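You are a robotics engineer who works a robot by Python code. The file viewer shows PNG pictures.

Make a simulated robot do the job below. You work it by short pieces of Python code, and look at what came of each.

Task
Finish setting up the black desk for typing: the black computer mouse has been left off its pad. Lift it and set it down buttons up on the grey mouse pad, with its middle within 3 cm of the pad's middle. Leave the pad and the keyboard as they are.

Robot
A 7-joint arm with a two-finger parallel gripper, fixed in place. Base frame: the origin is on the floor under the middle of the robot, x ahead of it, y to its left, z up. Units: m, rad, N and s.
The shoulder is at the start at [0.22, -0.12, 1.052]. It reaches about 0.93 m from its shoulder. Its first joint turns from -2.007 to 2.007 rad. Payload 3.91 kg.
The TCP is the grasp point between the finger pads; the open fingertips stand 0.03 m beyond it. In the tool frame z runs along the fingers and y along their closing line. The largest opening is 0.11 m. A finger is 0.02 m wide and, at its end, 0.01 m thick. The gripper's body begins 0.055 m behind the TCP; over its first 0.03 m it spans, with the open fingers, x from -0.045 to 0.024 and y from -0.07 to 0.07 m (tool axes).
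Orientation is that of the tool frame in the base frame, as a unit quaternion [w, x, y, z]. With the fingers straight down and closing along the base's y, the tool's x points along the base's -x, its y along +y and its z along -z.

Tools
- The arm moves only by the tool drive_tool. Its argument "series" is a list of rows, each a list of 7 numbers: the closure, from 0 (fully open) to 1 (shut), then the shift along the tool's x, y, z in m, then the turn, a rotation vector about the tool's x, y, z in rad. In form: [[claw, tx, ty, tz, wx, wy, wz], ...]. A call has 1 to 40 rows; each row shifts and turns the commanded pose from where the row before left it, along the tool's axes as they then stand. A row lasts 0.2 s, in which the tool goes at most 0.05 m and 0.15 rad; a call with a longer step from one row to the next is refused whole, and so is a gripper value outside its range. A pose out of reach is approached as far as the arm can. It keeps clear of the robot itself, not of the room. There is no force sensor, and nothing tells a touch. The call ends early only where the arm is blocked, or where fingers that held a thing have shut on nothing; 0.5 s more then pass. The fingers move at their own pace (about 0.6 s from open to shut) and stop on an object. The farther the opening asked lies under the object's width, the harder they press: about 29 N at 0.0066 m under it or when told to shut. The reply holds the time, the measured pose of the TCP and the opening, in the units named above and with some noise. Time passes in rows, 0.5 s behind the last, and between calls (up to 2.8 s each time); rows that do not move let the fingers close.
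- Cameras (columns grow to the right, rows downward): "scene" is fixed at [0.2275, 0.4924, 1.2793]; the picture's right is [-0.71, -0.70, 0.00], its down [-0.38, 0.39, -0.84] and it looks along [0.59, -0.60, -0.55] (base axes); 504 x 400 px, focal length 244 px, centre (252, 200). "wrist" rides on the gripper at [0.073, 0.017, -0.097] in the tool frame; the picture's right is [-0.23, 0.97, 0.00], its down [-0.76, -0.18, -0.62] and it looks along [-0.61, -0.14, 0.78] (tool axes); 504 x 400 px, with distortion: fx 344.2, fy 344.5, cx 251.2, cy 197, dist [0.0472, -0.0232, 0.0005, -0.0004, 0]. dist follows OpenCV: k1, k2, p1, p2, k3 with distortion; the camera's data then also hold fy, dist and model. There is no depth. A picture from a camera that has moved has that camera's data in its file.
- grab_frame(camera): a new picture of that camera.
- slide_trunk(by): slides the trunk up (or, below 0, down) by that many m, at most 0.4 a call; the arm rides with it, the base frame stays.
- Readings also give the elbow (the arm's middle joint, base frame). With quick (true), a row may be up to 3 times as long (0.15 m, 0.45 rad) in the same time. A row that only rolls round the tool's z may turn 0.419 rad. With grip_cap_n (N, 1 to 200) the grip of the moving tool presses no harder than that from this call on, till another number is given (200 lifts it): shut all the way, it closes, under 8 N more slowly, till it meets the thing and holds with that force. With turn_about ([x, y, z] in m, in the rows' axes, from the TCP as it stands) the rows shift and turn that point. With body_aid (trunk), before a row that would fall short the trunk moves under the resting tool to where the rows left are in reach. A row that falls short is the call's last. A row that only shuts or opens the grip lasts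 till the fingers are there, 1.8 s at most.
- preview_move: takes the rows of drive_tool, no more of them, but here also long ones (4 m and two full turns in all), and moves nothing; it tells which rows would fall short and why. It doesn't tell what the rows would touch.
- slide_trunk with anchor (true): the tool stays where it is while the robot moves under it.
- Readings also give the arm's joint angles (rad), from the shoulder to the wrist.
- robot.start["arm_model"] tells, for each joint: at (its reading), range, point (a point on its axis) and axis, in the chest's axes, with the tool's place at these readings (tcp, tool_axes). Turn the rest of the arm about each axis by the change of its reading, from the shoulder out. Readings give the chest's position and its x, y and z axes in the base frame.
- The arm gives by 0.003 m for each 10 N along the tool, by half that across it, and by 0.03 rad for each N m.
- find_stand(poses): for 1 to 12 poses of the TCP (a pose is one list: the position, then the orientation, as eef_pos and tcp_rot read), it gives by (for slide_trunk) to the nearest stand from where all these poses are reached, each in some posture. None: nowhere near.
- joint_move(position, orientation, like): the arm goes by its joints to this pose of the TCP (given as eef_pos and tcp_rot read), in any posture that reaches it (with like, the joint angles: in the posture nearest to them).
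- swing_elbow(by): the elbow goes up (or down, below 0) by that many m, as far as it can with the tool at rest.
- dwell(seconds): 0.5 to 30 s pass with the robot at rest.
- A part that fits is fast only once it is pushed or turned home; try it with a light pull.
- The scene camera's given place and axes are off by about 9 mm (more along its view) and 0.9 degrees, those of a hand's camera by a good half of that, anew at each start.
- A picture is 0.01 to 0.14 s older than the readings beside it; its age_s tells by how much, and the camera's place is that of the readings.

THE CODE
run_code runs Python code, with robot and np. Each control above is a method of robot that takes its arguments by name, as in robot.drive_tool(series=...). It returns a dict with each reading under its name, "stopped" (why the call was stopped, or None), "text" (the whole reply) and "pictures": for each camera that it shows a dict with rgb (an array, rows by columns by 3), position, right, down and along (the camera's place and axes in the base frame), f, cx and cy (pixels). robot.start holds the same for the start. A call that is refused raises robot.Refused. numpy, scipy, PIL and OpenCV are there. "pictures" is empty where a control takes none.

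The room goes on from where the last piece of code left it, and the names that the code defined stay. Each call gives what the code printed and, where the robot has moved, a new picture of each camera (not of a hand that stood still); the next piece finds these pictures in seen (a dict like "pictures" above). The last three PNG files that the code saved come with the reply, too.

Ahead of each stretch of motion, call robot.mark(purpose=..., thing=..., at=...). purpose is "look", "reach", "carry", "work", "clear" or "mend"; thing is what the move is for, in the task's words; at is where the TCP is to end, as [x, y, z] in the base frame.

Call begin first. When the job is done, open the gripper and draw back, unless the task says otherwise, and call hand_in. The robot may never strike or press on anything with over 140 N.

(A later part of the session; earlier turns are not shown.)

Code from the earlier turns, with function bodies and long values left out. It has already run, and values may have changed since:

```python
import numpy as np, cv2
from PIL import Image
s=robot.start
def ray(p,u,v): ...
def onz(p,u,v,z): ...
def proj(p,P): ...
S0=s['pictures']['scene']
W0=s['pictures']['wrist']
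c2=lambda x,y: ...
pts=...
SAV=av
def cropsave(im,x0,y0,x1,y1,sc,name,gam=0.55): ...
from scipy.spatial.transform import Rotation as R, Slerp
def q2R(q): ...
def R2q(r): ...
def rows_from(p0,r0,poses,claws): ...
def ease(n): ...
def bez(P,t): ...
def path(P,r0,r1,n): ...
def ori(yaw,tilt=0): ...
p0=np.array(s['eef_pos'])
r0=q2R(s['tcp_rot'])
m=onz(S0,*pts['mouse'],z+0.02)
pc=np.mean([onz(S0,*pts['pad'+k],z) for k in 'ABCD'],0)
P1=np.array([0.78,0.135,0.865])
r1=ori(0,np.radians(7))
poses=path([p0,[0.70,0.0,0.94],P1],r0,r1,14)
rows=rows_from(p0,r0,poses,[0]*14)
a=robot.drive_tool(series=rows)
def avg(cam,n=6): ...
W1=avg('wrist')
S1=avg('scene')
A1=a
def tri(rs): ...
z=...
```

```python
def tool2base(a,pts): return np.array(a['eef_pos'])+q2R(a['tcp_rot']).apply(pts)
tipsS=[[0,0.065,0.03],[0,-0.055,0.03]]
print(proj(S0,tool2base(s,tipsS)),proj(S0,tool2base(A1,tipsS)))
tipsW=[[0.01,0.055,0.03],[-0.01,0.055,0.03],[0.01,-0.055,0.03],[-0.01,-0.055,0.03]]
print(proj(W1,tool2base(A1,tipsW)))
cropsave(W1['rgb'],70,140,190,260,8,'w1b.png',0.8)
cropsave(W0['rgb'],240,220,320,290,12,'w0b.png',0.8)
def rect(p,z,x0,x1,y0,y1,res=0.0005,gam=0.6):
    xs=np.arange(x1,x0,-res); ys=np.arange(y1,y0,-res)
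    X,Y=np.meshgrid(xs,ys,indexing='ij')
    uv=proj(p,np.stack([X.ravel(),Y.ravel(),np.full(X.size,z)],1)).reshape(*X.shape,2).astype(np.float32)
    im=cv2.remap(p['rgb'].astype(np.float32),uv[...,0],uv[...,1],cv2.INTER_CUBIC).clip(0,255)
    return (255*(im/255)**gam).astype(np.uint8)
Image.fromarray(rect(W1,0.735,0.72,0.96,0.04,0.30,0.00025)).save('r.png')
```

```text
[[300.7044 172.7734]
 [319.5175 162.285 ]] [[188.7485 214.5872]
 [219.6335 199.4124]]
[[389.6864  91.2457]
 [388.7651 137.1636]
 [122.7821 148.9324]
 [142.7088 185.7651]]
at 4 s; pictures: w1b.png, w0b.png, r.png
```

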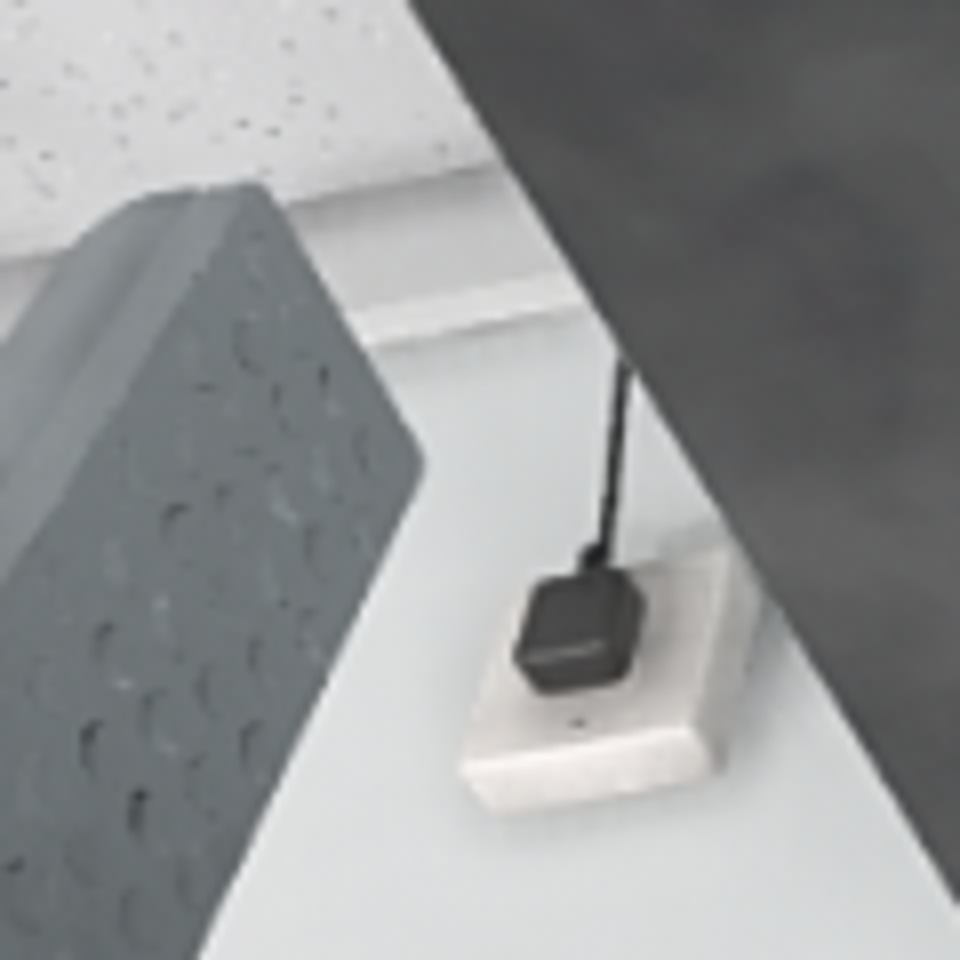

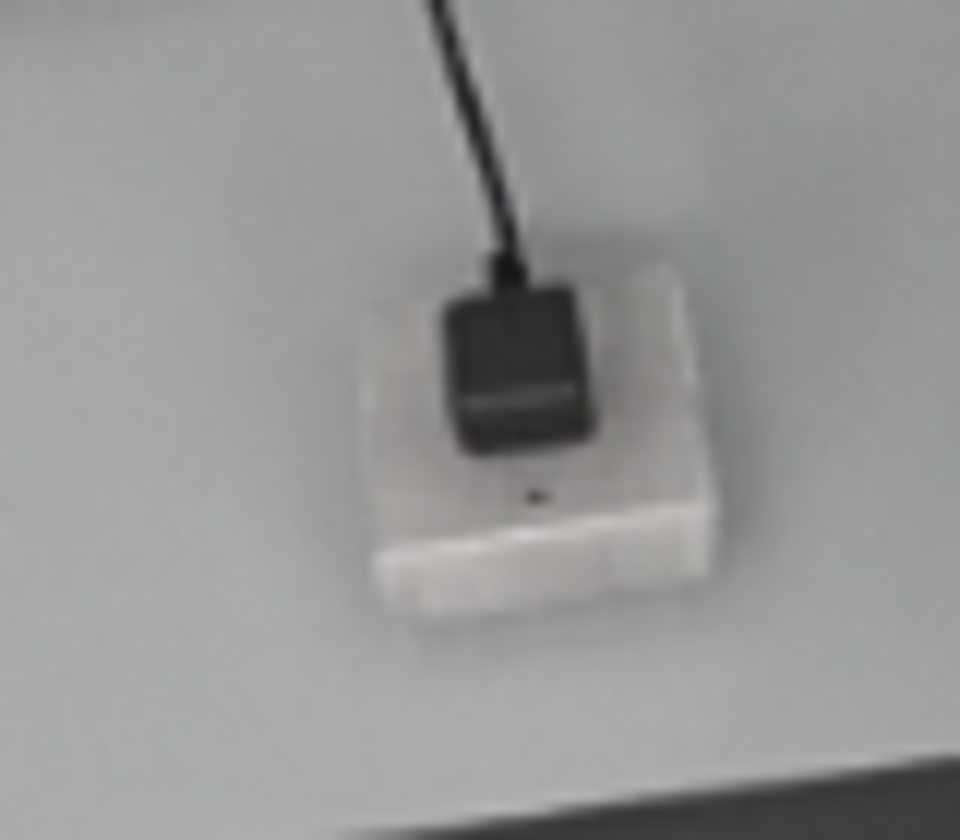

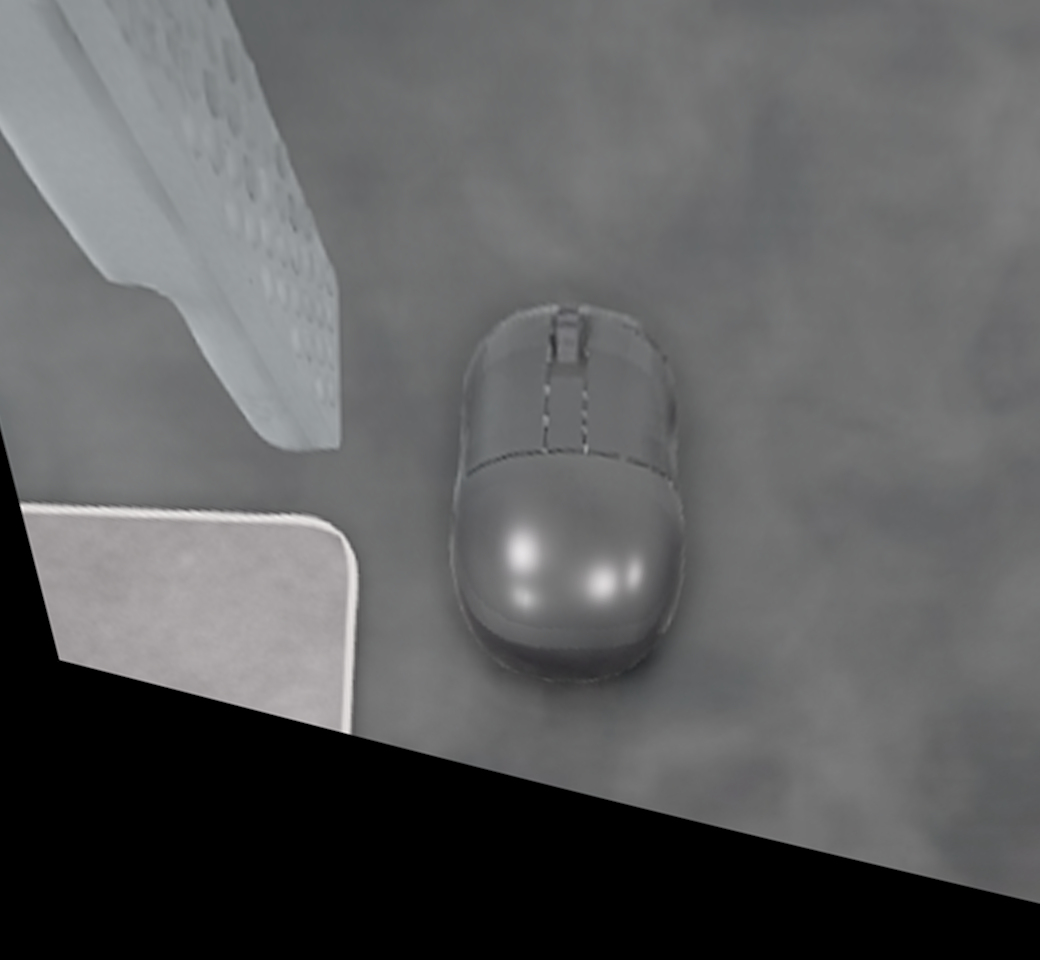

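```python
from scipy.optimize import least_squares
from scipy.ndimage import map_coordinates
def corr(p,x):
    M=np.stack([p['right'],p['down'],p['along']],1)
    q=dict(p); q['position']=np.array(p['position'])+M@x[:3]
    M2=M@R.from_rotvec(x[3:6]).as_matrix()
    q['right'],q['down'],q['along']=M2.T
    return q
def ridge(p,a,b,n=12,w=3,edge=False):
    g=p['rgb'].mean(2); a=np.array(a,float);b=np.array(b,float)
    d=(b-a)/np.linalg.norm(b-a); nn=np.array([-d[1],d[0]]); out=[]
    ts=np.arange(-w,w,0.05)
    for t in np.linspace(0,1,n):
        c=a+(b-a)*t
        pr=np.mean([map_coordinates(g,[(c+k*d)[1]+ts*nn[1],(c+k*d)[0]+ts*nn[0]],order=3,mode='nearest') for k in(-1.5,-.5,.5,1.5)],0)
        if edge: pr=np.abs(np.gradient(pr))
        out.append(c+ts[np.argmax(pr)]*nn)
    return np.array(out)
SA=dict(S0); SA['rgb']=SAV
cs={k:np.array(pts['pad'+k])-0.5 for k in 'ABCD'}
sub=lambda a,b:(a+(b-a)*0.15,a+(b-a)*0.85)
padS={e:ridge(SA,*sub(cs[e[0]],cs[e[1]])) for e in('AB','BC','CD','DA')}
padW1={'AB':ridge(W1,(376,4),(372.6,62)),'DA':ridge(W1,(396,79),(498,60))}
edS=ridge(SA,(176,179),(280,247),edge=True); edW1=ridge(W1,(38,6),(208,286),edge=True,w=4)
tS0=np.array([[305.4,169.2],[324.4,158.4]]); tS1=np.array([[190.4,212.6],[222.5,197.2]])
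tW=np.array([[376.6,106.2],[375.9,150.9],[102,162.3],[122.7,197.4]])
def padres(cam,obs,z,pp):
    cx,cy,th,hx,hy=pp; ex=np.array([np.cos(th),np.sin(th)]); ey=np.array([-ex[1],ex[0]]); r=[]
    for e,uv in obs.items():
        P=np.array([onz(cam,u,v,z)[:2] for u,v in uv])-[cx,cy]
        r+=list({'AB':P@ey+hy,'CD':P@ey-hy,'BC':P@ex+hx,'DA':P@ex-hx}[e])
    return np.array(r)
def res(x):
    xs,xw=x[:6],x[6:12]; z=x[12]; pp=x[13:18]; ey,eth=x[18:20]
    S=corr(SA,xs); w0=corr(W0,xw); w1=corr(W1,xw)
    r=[xs/np.array([.005,.005,.009,.009,.009,.009]),xw/np.array([.003,.003,.005,.005,.005,.005])]
    r+=[(proj(S,tool2base(s,tipsS))-tS0).ravel()/0.7,(proj(S,tool2base(A1,tipsS))-tS1).ravel()/0.7,(proj(w1,tool2base(A1,tipsW))-tW).ravel()/3]
    r+=[padres(S,padS,z+0.003,pp)/0.002,padres(w1,padW1,z+0.003,pp)/0.001]
    for c,e,sg in((S,edS,.003),(w1,edW1,.002)):
        P=np.array([onz(c,u,v,z) for u,v in e]); r.append((P[:,1]-ey-eth*(P[:,0]-0.8))/sg)
    r.append(np.array(tri([ray(w0,284.3,260.9),ray(w1,141.7,229.8)])[1])/0.003)
    return np.concatenate(r)
x0=np.r_[np.zeros(12),0.72,0.74,0.33,0,0.095,0.12,0.01,0]
f=least_squares(res,x0,x_scale=0.01); X=f.x
print(X,f.cost,np.sqrt(np.diag(np.linalg.inv(f.jac.T@f.jac)))); print(f.fun[:28])
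w1=corr(W1,X[6:12]);Sc=corr(SA,X[:6])
print(onz(w1,294,103,X[12]+0.018),onz(Sc,195.7,227.3,X[12]+0.018))
```

```text
[-0.0028  0.0022  0.0167 -0.0077 -0.01    0.0046  0.0061 -0.0055  0.0041
  0.0027  0.0038 -0.0027  0.7167  0.7438  0.338  -0.0361  0.0949  0.1139
  0.0241 -0.0053] 9.647195233898437 [0.0039 0.0035 0.004  0.0042 0.0046 0.0033 0.0009 0.0009 0.0014 0.0046
 0.0044 0.0038 0.0026 0.0015 0.0015 0.0068 0.0008 0.0009 0.0017 0.0053]
[-0.5694  0.4361  1.8568 -0.8504 -1.1152  0.5114  2.0201 -1.8358  0.8105
  0.5485  0.7519 -0.5398 -0.528   0.2349 -0.376   0.3016  0.7721 -0.0376
 -0.2889 -0.2661 -0.1838 -0.553   0.0815 -0.1201  0.2909 -0.3137  0.6778
  0.3174]
[0.8265 0.1646 0.7347] [0.83   0.169  0.7347]
at 4 s; pictures: none, as the robot has not moved
```

```python
RG=ori(np.radians(-1),np.radians(10))
P2=np.array([0.812,0.166,0.808])
poses=path([P1,[0.803,0.162,0.845],P2],r1,RG,6)
rows=rows_from(P1,r1,poses,[0]*6)
robot.mark(purpose='reach',thing='black computer mouse',at=[0.822,0.166,0.753])
A2=robot.drive_tool(series=rows); print(A2['text'])
W2=avg('wrist'); S2=avg('scene')
cropsave(W2['rgb'],160,0,440,180,5,'w2.png',0.6)
cropsave(S2['rgb'],150,170,240,260,12,'s2.png',0.6)
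```

```text
time_s: 5.5
eef_pos: [0.8123, 0.1674, 0.8089]
tcp_rot: [0.087, 0.007, 0.996, 0.0]
grip_width: 0.11
joint angles: [-0.592, 1.052, -0.208, 1.265, 0.148, 0.682, 0.41]
elbow: [0.5122, 0.0696, 1.2074]
joints allow a turn about the tool's z of: [3.142, -4.014]
trunk travel left (down, up): [-0.627, 0.363]
chest position: [0.2218, 0.0011, 1.0516]
chest axes: [[1.0, 0.0, -0.0012], [0.0, 1.0, 0.0], [0.0012, 0.0, 1.0]]
at 5 s; pictures: scene, wrist, w2.png, s2.png
```

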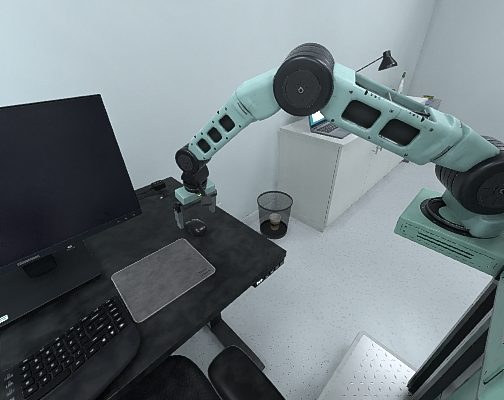

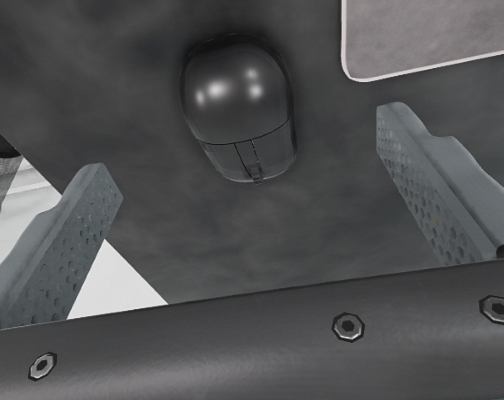

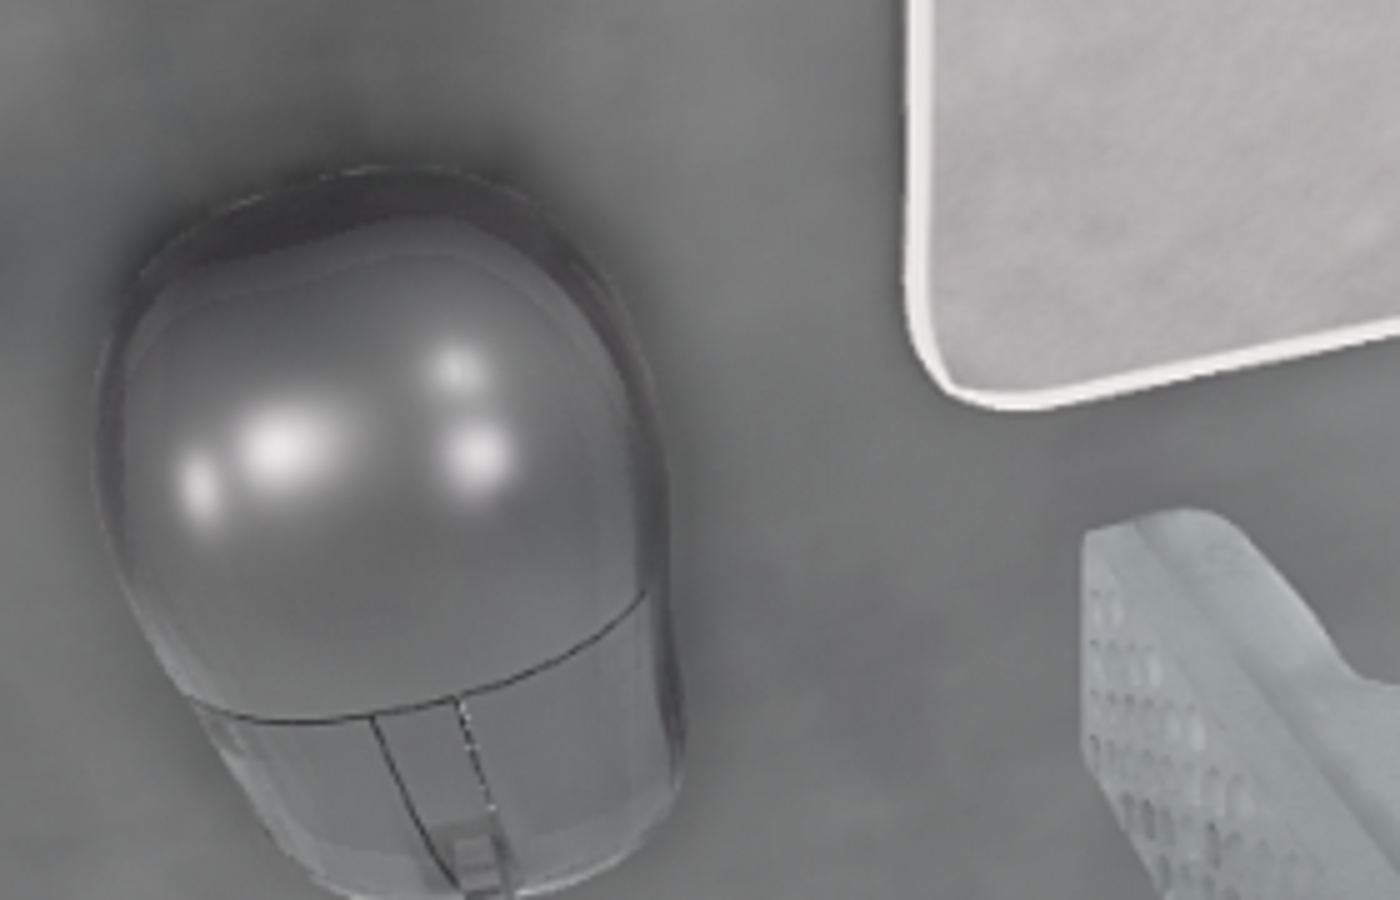

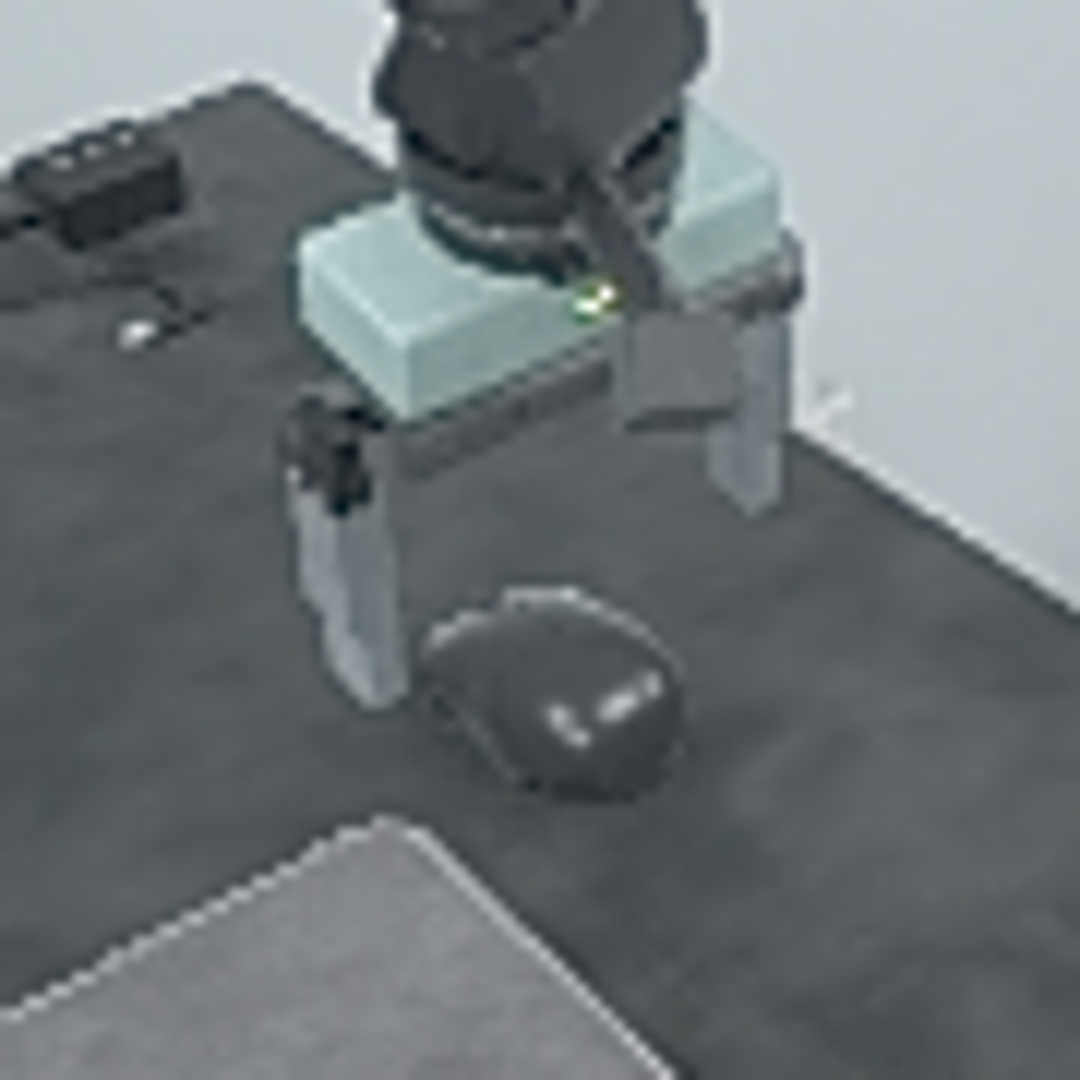

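```python
padW2={'AB':ridge(W2,(343.7,4),(343,58)),'DA':ridge(W2,(372,78.5),(498,53))}
edW2=np.r_[ridge(W2,(26,160),(56,190),n=4,edge=True,w=4),ridge(W2,(110,245),(160,296),n=6,edge=True,w=4)]
def res2(x):
    w2=corr(W2,x[6:12]); z=x[12]
    P=np.array([onz(w2,u,v,z) for u,v in edW2])
    return np.r_[res(x),padres(w2,padW2,z+0.003,x[13:18])/0.001,(P[:,1]-x[18]-x[19]*(P[:,0]-0.8))/0.002,(proj(corr(SA,x[:6]),tool2base(A2,tipsS))-[[178.2,226.8],[210.6,211]]).ravel()/0.7]
f=least_squares(res2,X,x_scale=0.01); X=f.x
print(X,f.cost,np.sqrt(np.diag(np.linalg.inv(f.jac.T@f.jac))))
w1=corr(W1,X[6:12]);w2=corr(W2,X[6:12]);Sc=corr(SA,X[:6])
u1=lambda x,y:(229.5+x/7,9.5+y/7); u2=lambda x,y:(159.5+x/5,-0.5+y/5)
for n,a_,b_ in [('seamL',(436,794),(371,714)),('seamR',(533,777),(457,696)),('endR',(715,688),(647,592)),('endL',(228,785),(190,698)),('rear',(440,246),(350,170)),('padc',(1030,478),(945,380))]:
    print(n,tri([ray(w1,*u1(*a_)),ray(w2,*u2(*b_))]))
ims=[rect(c,X[12]+0.015,0.76,0.92,0.10,0.24,0.00025) for c in (w1,w2,Sc)]
for im in ims:
    for k in range(0,640,80): im[k,::4]=(255,0,0)
    for k in range(0,560,80): im[::4,k]=(255,0,0)
Image.fromarray(np.hstack(ims)).save('r.png')
```

```text
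[-0.0023  0.0026  0.0151 -0.0076 -0.0109  0.0037  0.0054 -0.0056  0.0038
  0.0017  0.0068 -0.0027  0.7153  0.7442  0.3388 -0.0328  0.0952  0.1142
  0.0236 -0.0037] 12.054850386444745 [0.0039 0.0034 0.0031 0.0041 0.0045 0.0029 0.0008 0.0008 0.0013 0.0036
 0.0035 0.0034 0.0016 0.0013 0.0011 0.0059 0.0007 0.0007 0.0014 0.0047]
seamL (array([0.8323, 0.1608, 0.7498]), [np.float64(0.00029250219155169956), np.float64(0.0002925021915516665)])
seamR (array([0.8315, 0.17  , 0.7514]), [np.float64(6.570980720672525e-05), np.float64(6.570980720694174e-05)])
endR (array([0.8379, 0.1903, 0.733 ]), [np.float64(6.974729833820384e-05), np.float64(6.97472983377264e-05)])
endL (array([0.8333, 0.1406, 0.7393]), [np.float64(0.0003969140381905401), np.float64(0.0003969140381906138)])
rear (array([0.7938, 0.1701, 0.7185]), [np.float64(2.73971637487589e-05), np.float64(2.7397163748982305e-05)])
padc (array([0.833 , 0.2259, 0.7149]), [np.float64(0.00031129007892480325), np.float64(0.0003112900789246927)])
at 5 s; pictures: r.png
```

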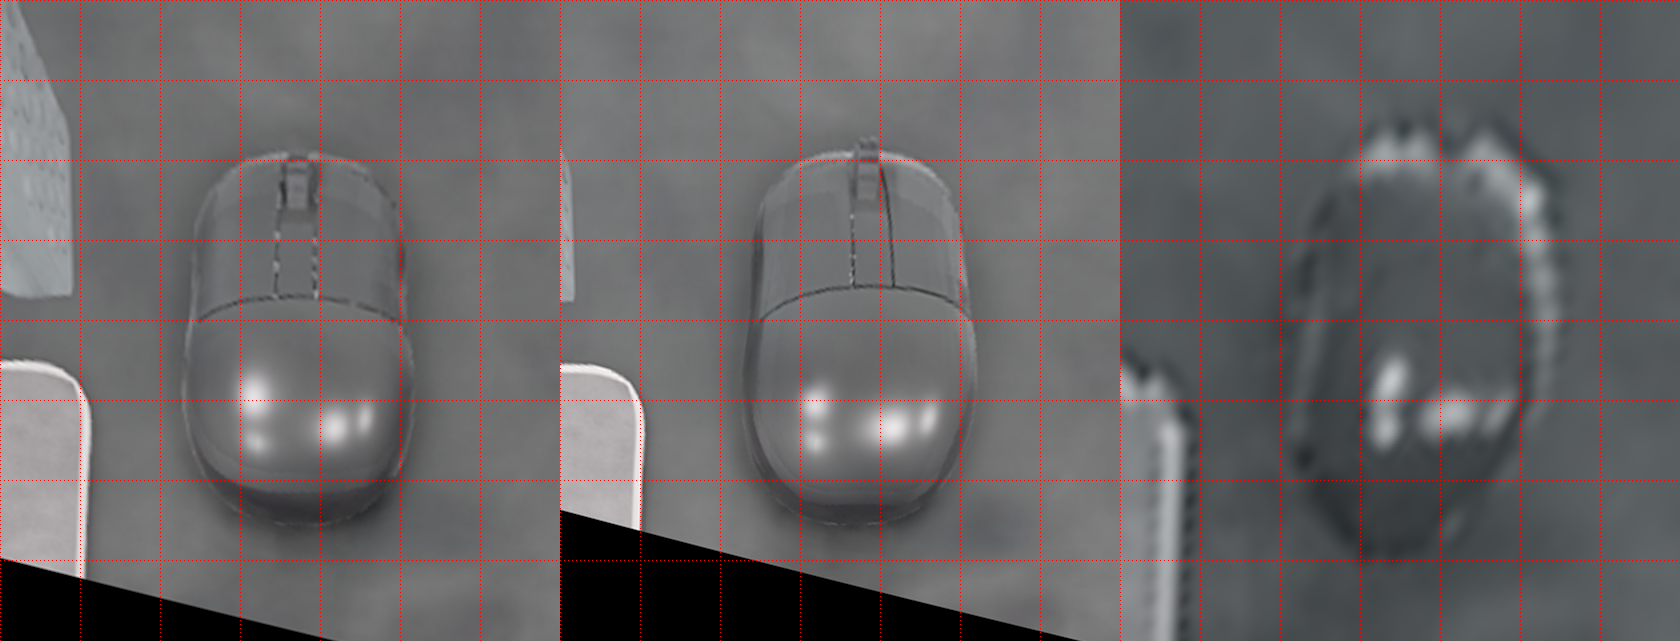

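```python
PG=np.array([0.828,0.164,0.7505])
poses=path([P2,[0.824,0.164,0.785],PG],RG,RG,6)
rows=rows_from(P2,RG,poses,[0.05,0.12,0.2,0.25,0.25,0.25])+[[1,0,0,0,0,0,0]]
robot.mark(purpose='reach',thing='black computer mouse',at=list(map(float,PG)))
A3=robot.drive_tool(series=rows,grip_cap_n=15); print(A3['text'])
W3=avg('wrist',3); S3=avg('scene',3)
cropsave(S3['rgb'],150,170,240,260,12,'s3.png',0.6)
```

```text
time_s: 8.7
eef_pos: [0.8281, 0.1651, 0.7524]
tcp_rot: [0.088, 0.01, 0.996, -0.004]
grip_width: 0.056
joint angles: [-0.567, 1.194, -0.199, 1.148, 0.152, 0.661, 0.415]
elbow: [0.5356, 0.0721, 1.1572]
joints allow a turn about the tool's z of: [2.967, -4.014]
trunk travel left (down, up): [-0.627, 0.363]
chest position: [0.2218, 0.0011, 1.0516]
chest axes: [[1.0, 0.0, -0.0012], [0.0, 1.0, 0.0], [0.0012, 0.0, 1.0]]
at 9 s; pictures: scene, wrist, s3.png
```

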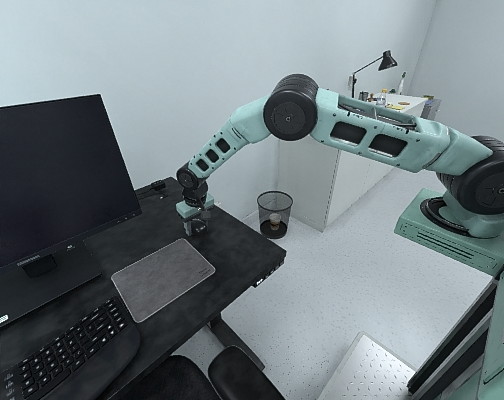

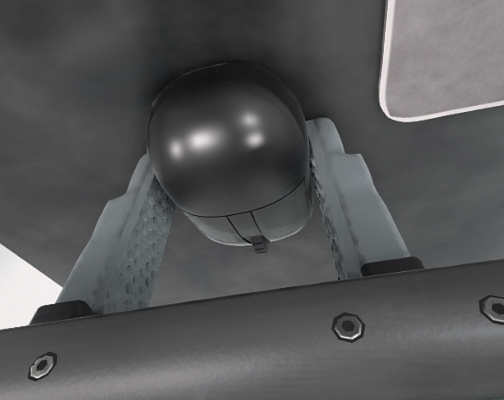

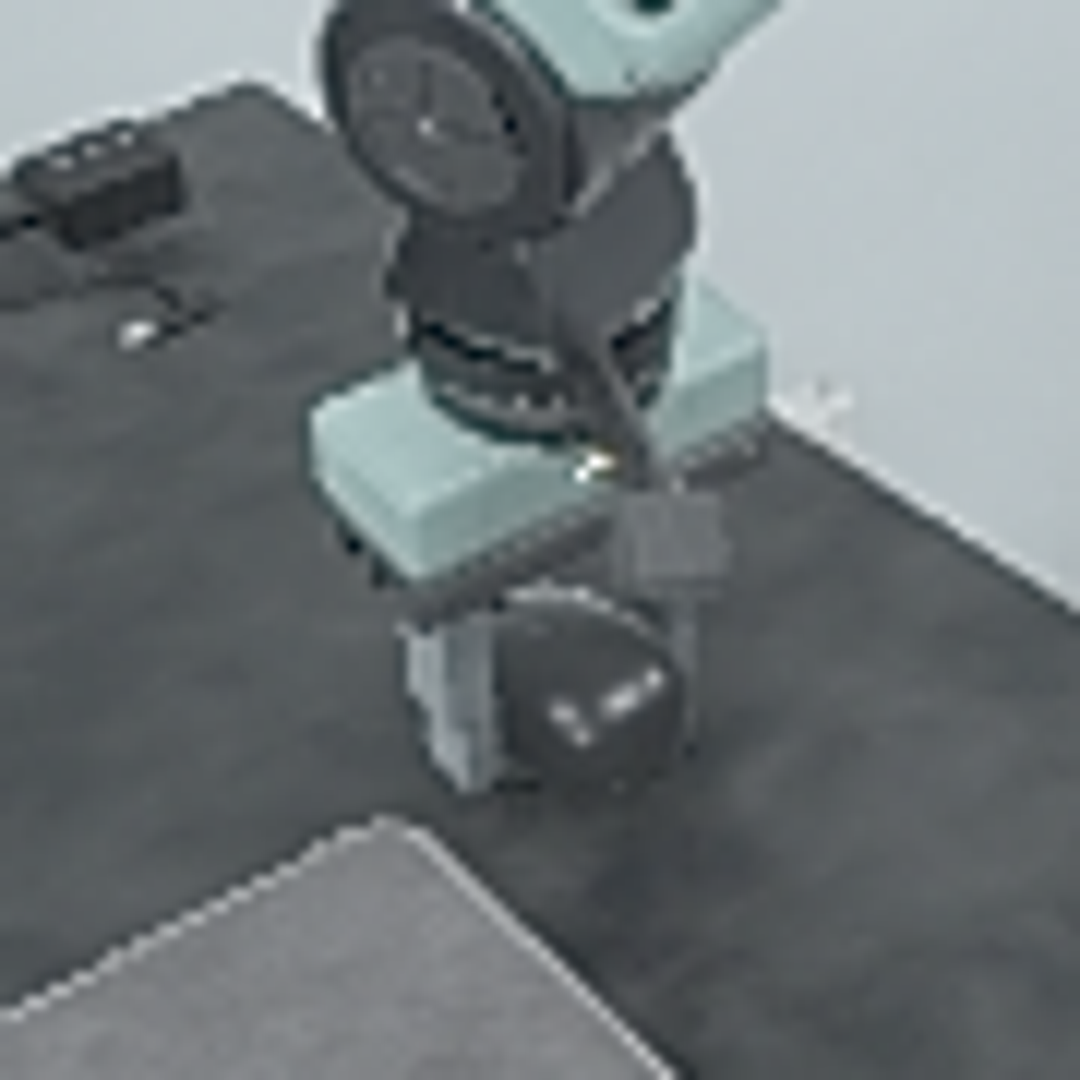

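```python
PP=np.array([0.735,0.338,0.7532]); PA=PP+[0,0,0.022]
poses=path([PG,PG+[-0.003,0,0.07],[0.77,0.21,0.83],[0.735,0.335,0.83],PA],RG,RG,14)
rows=rows_from(PG,RG,poses,[1]*14)
print(np.linalg.norm(np.array(rows)[:,1:4],axis=1).max())
pv=robot.preview_move(series=rows+rows_from(PA,RG,[(PP,RG)],[1]))['text']; print(pv)
if 'every row' in pv:
    robot.mark(purpose='carry',thing='black computer mouse',at=list(map(float,PP)))
    A4=robot.drive_tool(series=rows); print(A4['text'])
    W4=avg('wrist',3); S4=avg('scene',3)
    cropsave(S4['rgb'],100,210,230,330,9,'s4.png',0.6)
```

```text
0.03308960303339834
every row is in reach
time_s: 11.8
eef_pos: [0.7351, 0.3396, 0.776]
tcp_rot: [0.086, 0.01, 0.996, 0.002]
grip_width: 0.056
joint angles: [-0.887, 1.22, -0.269, 1.014, 0.176, 0.805, 0.714]
elbow: [0.4625, 0.1605, 1.1475]
joints allow a turn about the tool's z of: [2.618, -4.189]
trunk travel left (down, up): [-0.627, 0.363]
chest position: [0.2216, 0.0014, 1.0518]
chest axes: [[1.0, 0.0001, -0.0011], [-0.0001, 1.0, -0.0003], [0.0011, 0.0003, 1.0]]
at 12 s; pictures: scene, wrist, s4.png
```

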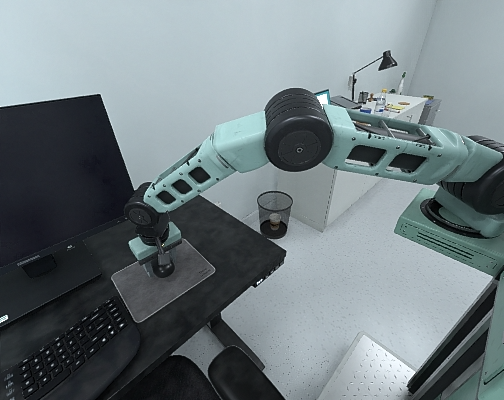

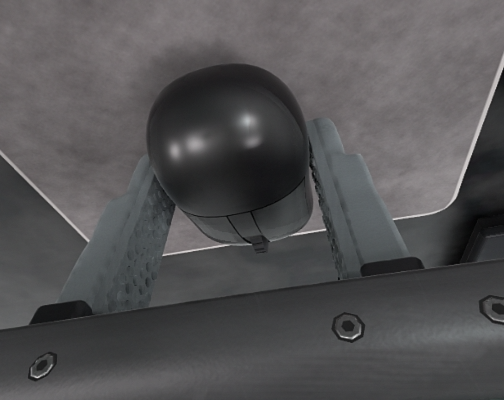

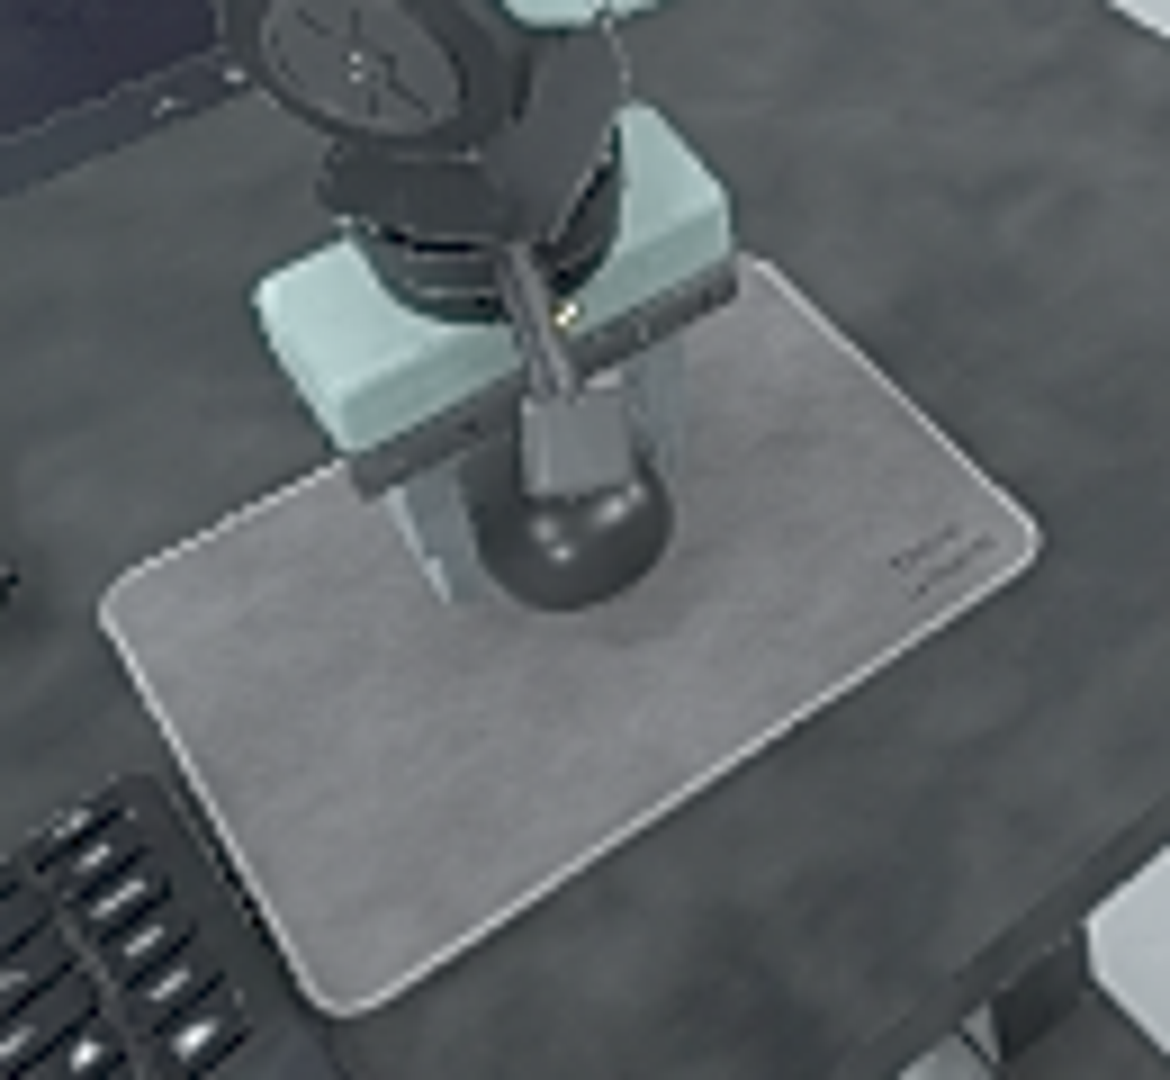

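```python
w4=corr(W4,X[6:12])
obs={'AB':ridge(W4,(6,158),(82,236),n=4),'CD':ridge(W4,(499,72),(460,190),n=4),'DA':ridge(W4,(168,254),(220,246),n=3)}
e=padres(w4,obs,X[12]+0.003,X[13:18]); print(e)
if np.abs(e).max()<0.008:
    rows=rows_from(PA,RG,path([PA,PP+[0,0,0.0003]],RG,RG,4),[1]*4)
    A5=robot.drive_tool(series=rows); print(A5['text'])
```

```text
[-0.0026 -0.0026 -0.0027 -0.0029  0.0018  0.0015  0.0015  0.0013  0.0003
  0.0005  0.0007]
time_s: 13.0
eef_pos: [0.7349, 0.3385, 0.7558]
tcp_rot: [0.086, 0.01, 0.996, 0.002]
grip_width: 0.056
joint angles: [-0.883, 1.26, -0.264, 0.995, 0.178, 0.782, 0.717]
elbow: [0.4643, 0.1619, 1.1352]
joints allow a turn about the tool's z of: [2.618, -4.189]
trunk travel left (down, up): [-0.627, 0.363]
chest position: [0.2216, 0.0014, 1.0518]
chest axes: [[1.0, 0.0, -0.0011], [0.0, 1.0, -0.0003], [0.0011, 0.0003, 1.0]]
at 13 s; pictures: scene, wrist
```

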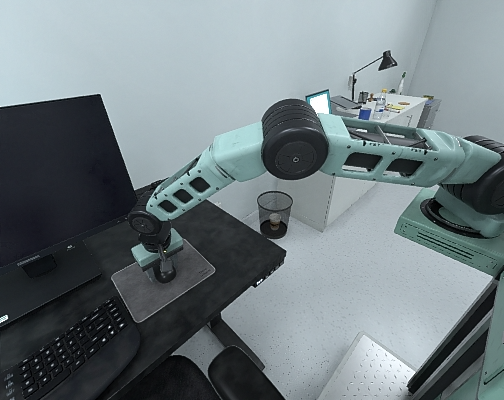

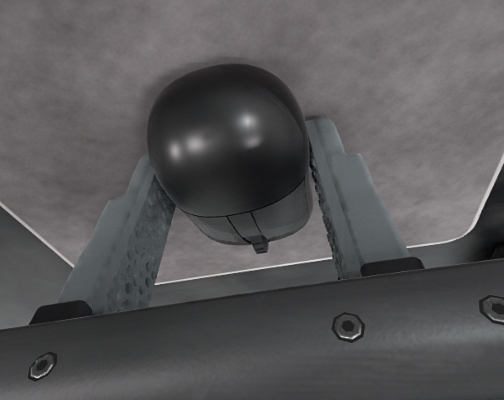

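```python
Pc=PP+[0,0,0.0003]; PE=np.array([0.67,0.27,0.91])
rows=[[0.2,0,0,0,0,0,0]]+rows_from(Pc,RG,path([Pc,Pc+[-0.005,0,0.07],Pc+[-0.015,0,0.12],PE],RG,RG,9),[0.15,0.1,0.05,0,0,0,0,0,0])
print(np.linalg.norm(np.array(rows)[:,1:4],axis=1).max())
pv=robot.preview_move(series=rows)['text']; print(pv)
if 'every row' in pv:
    robot.mark(purpose='clear',thing='black computer mouse',at=list(map(float,PE)))
    A6=robot.drive_tool(series=rows); print(A6['text'])
    W6=avg('wrist',3); S6=avg('scene',4)
    ims=[rect(corr(S6,X[:6]),X[12]+0.003,0.604,0.884,0.199,0.479,0.0005),rect(Sc,X[12]+0.003,0.604,0.884,0.199,0.479,0.0005),rect(corr(W6,X[6:12]),X[12]+0.018,0.604,0.884,0.199,0.479,0.0005)]
    for im in ims: cv2.circle(im,(280,280),60,(255,0,0),1); cv2.circle(im,(280,280),2,(255,0,0),-1)
    Image.fromarray(np.hstack(ims)).save('r.png')
```

```text
0.030238593872749707
every row is in reach
time_s: 16.0
eef_pos: [0.6684, 0.2702, 0.912]
tcp_rot: [0.088, 0.011, 0.996, -0.001]
grip_width: 0.1097
joint angles: [-0.962, 0.766, -0.304, 1.538, 0.126, 0.737, 0.686]
elbow: [0.3941, 0.1137, 1.3025]
joints allow a turn about the tool's z of: [2.967, -4.363]
trunk travel left (down, up): [-0.627, 0.363]
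chest position: [0.2215, 0.0012, 1.0518]
chest axes: [[1.0, 0.0, -0.0009], [0.0, 1.0, -0.0001], [0.0009, 0.0001, 1.0]]
at 16 s; pictures: scene, wrist, r.png
```

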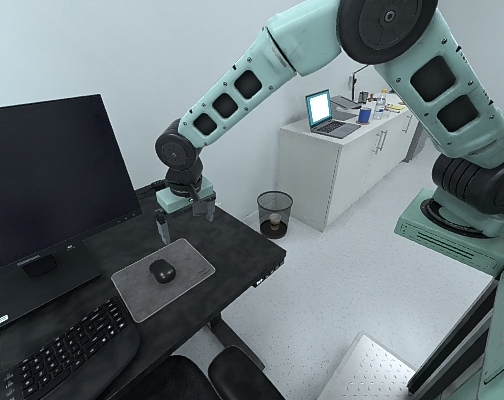

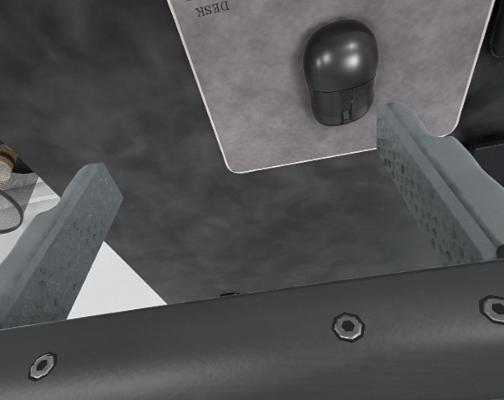

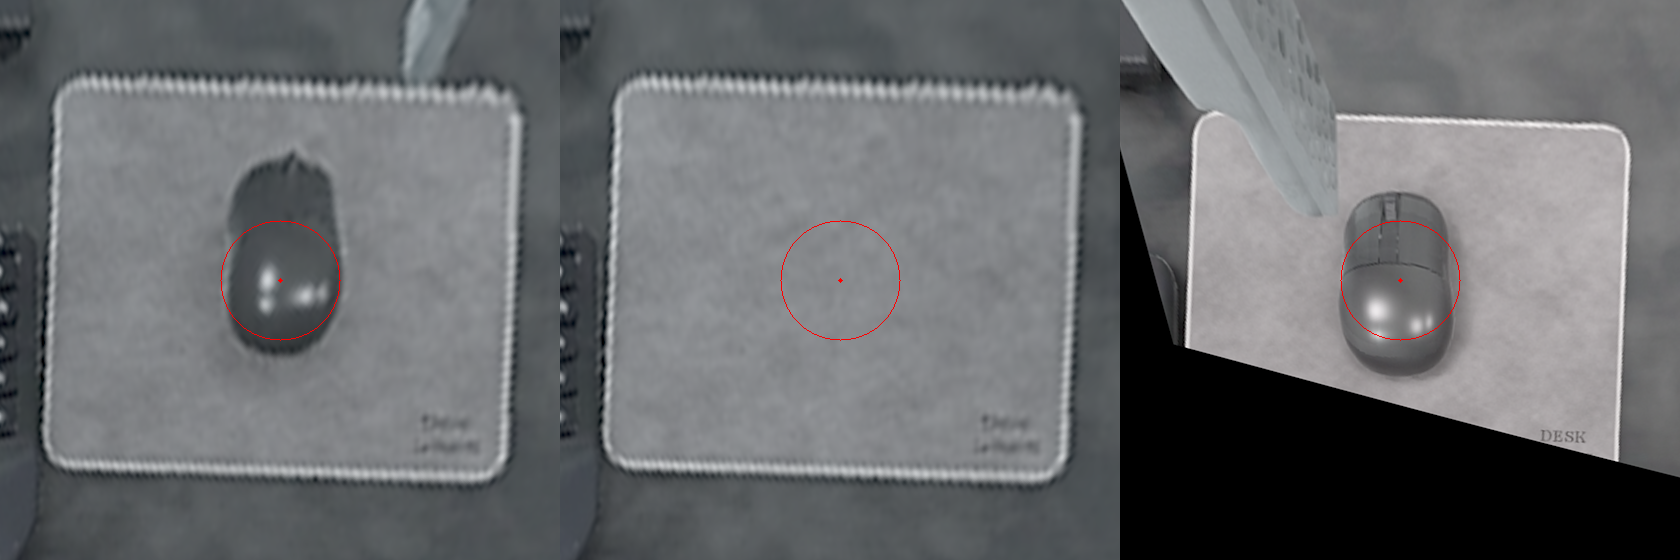

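Request:
hand_in()

```text
Handed in.
```

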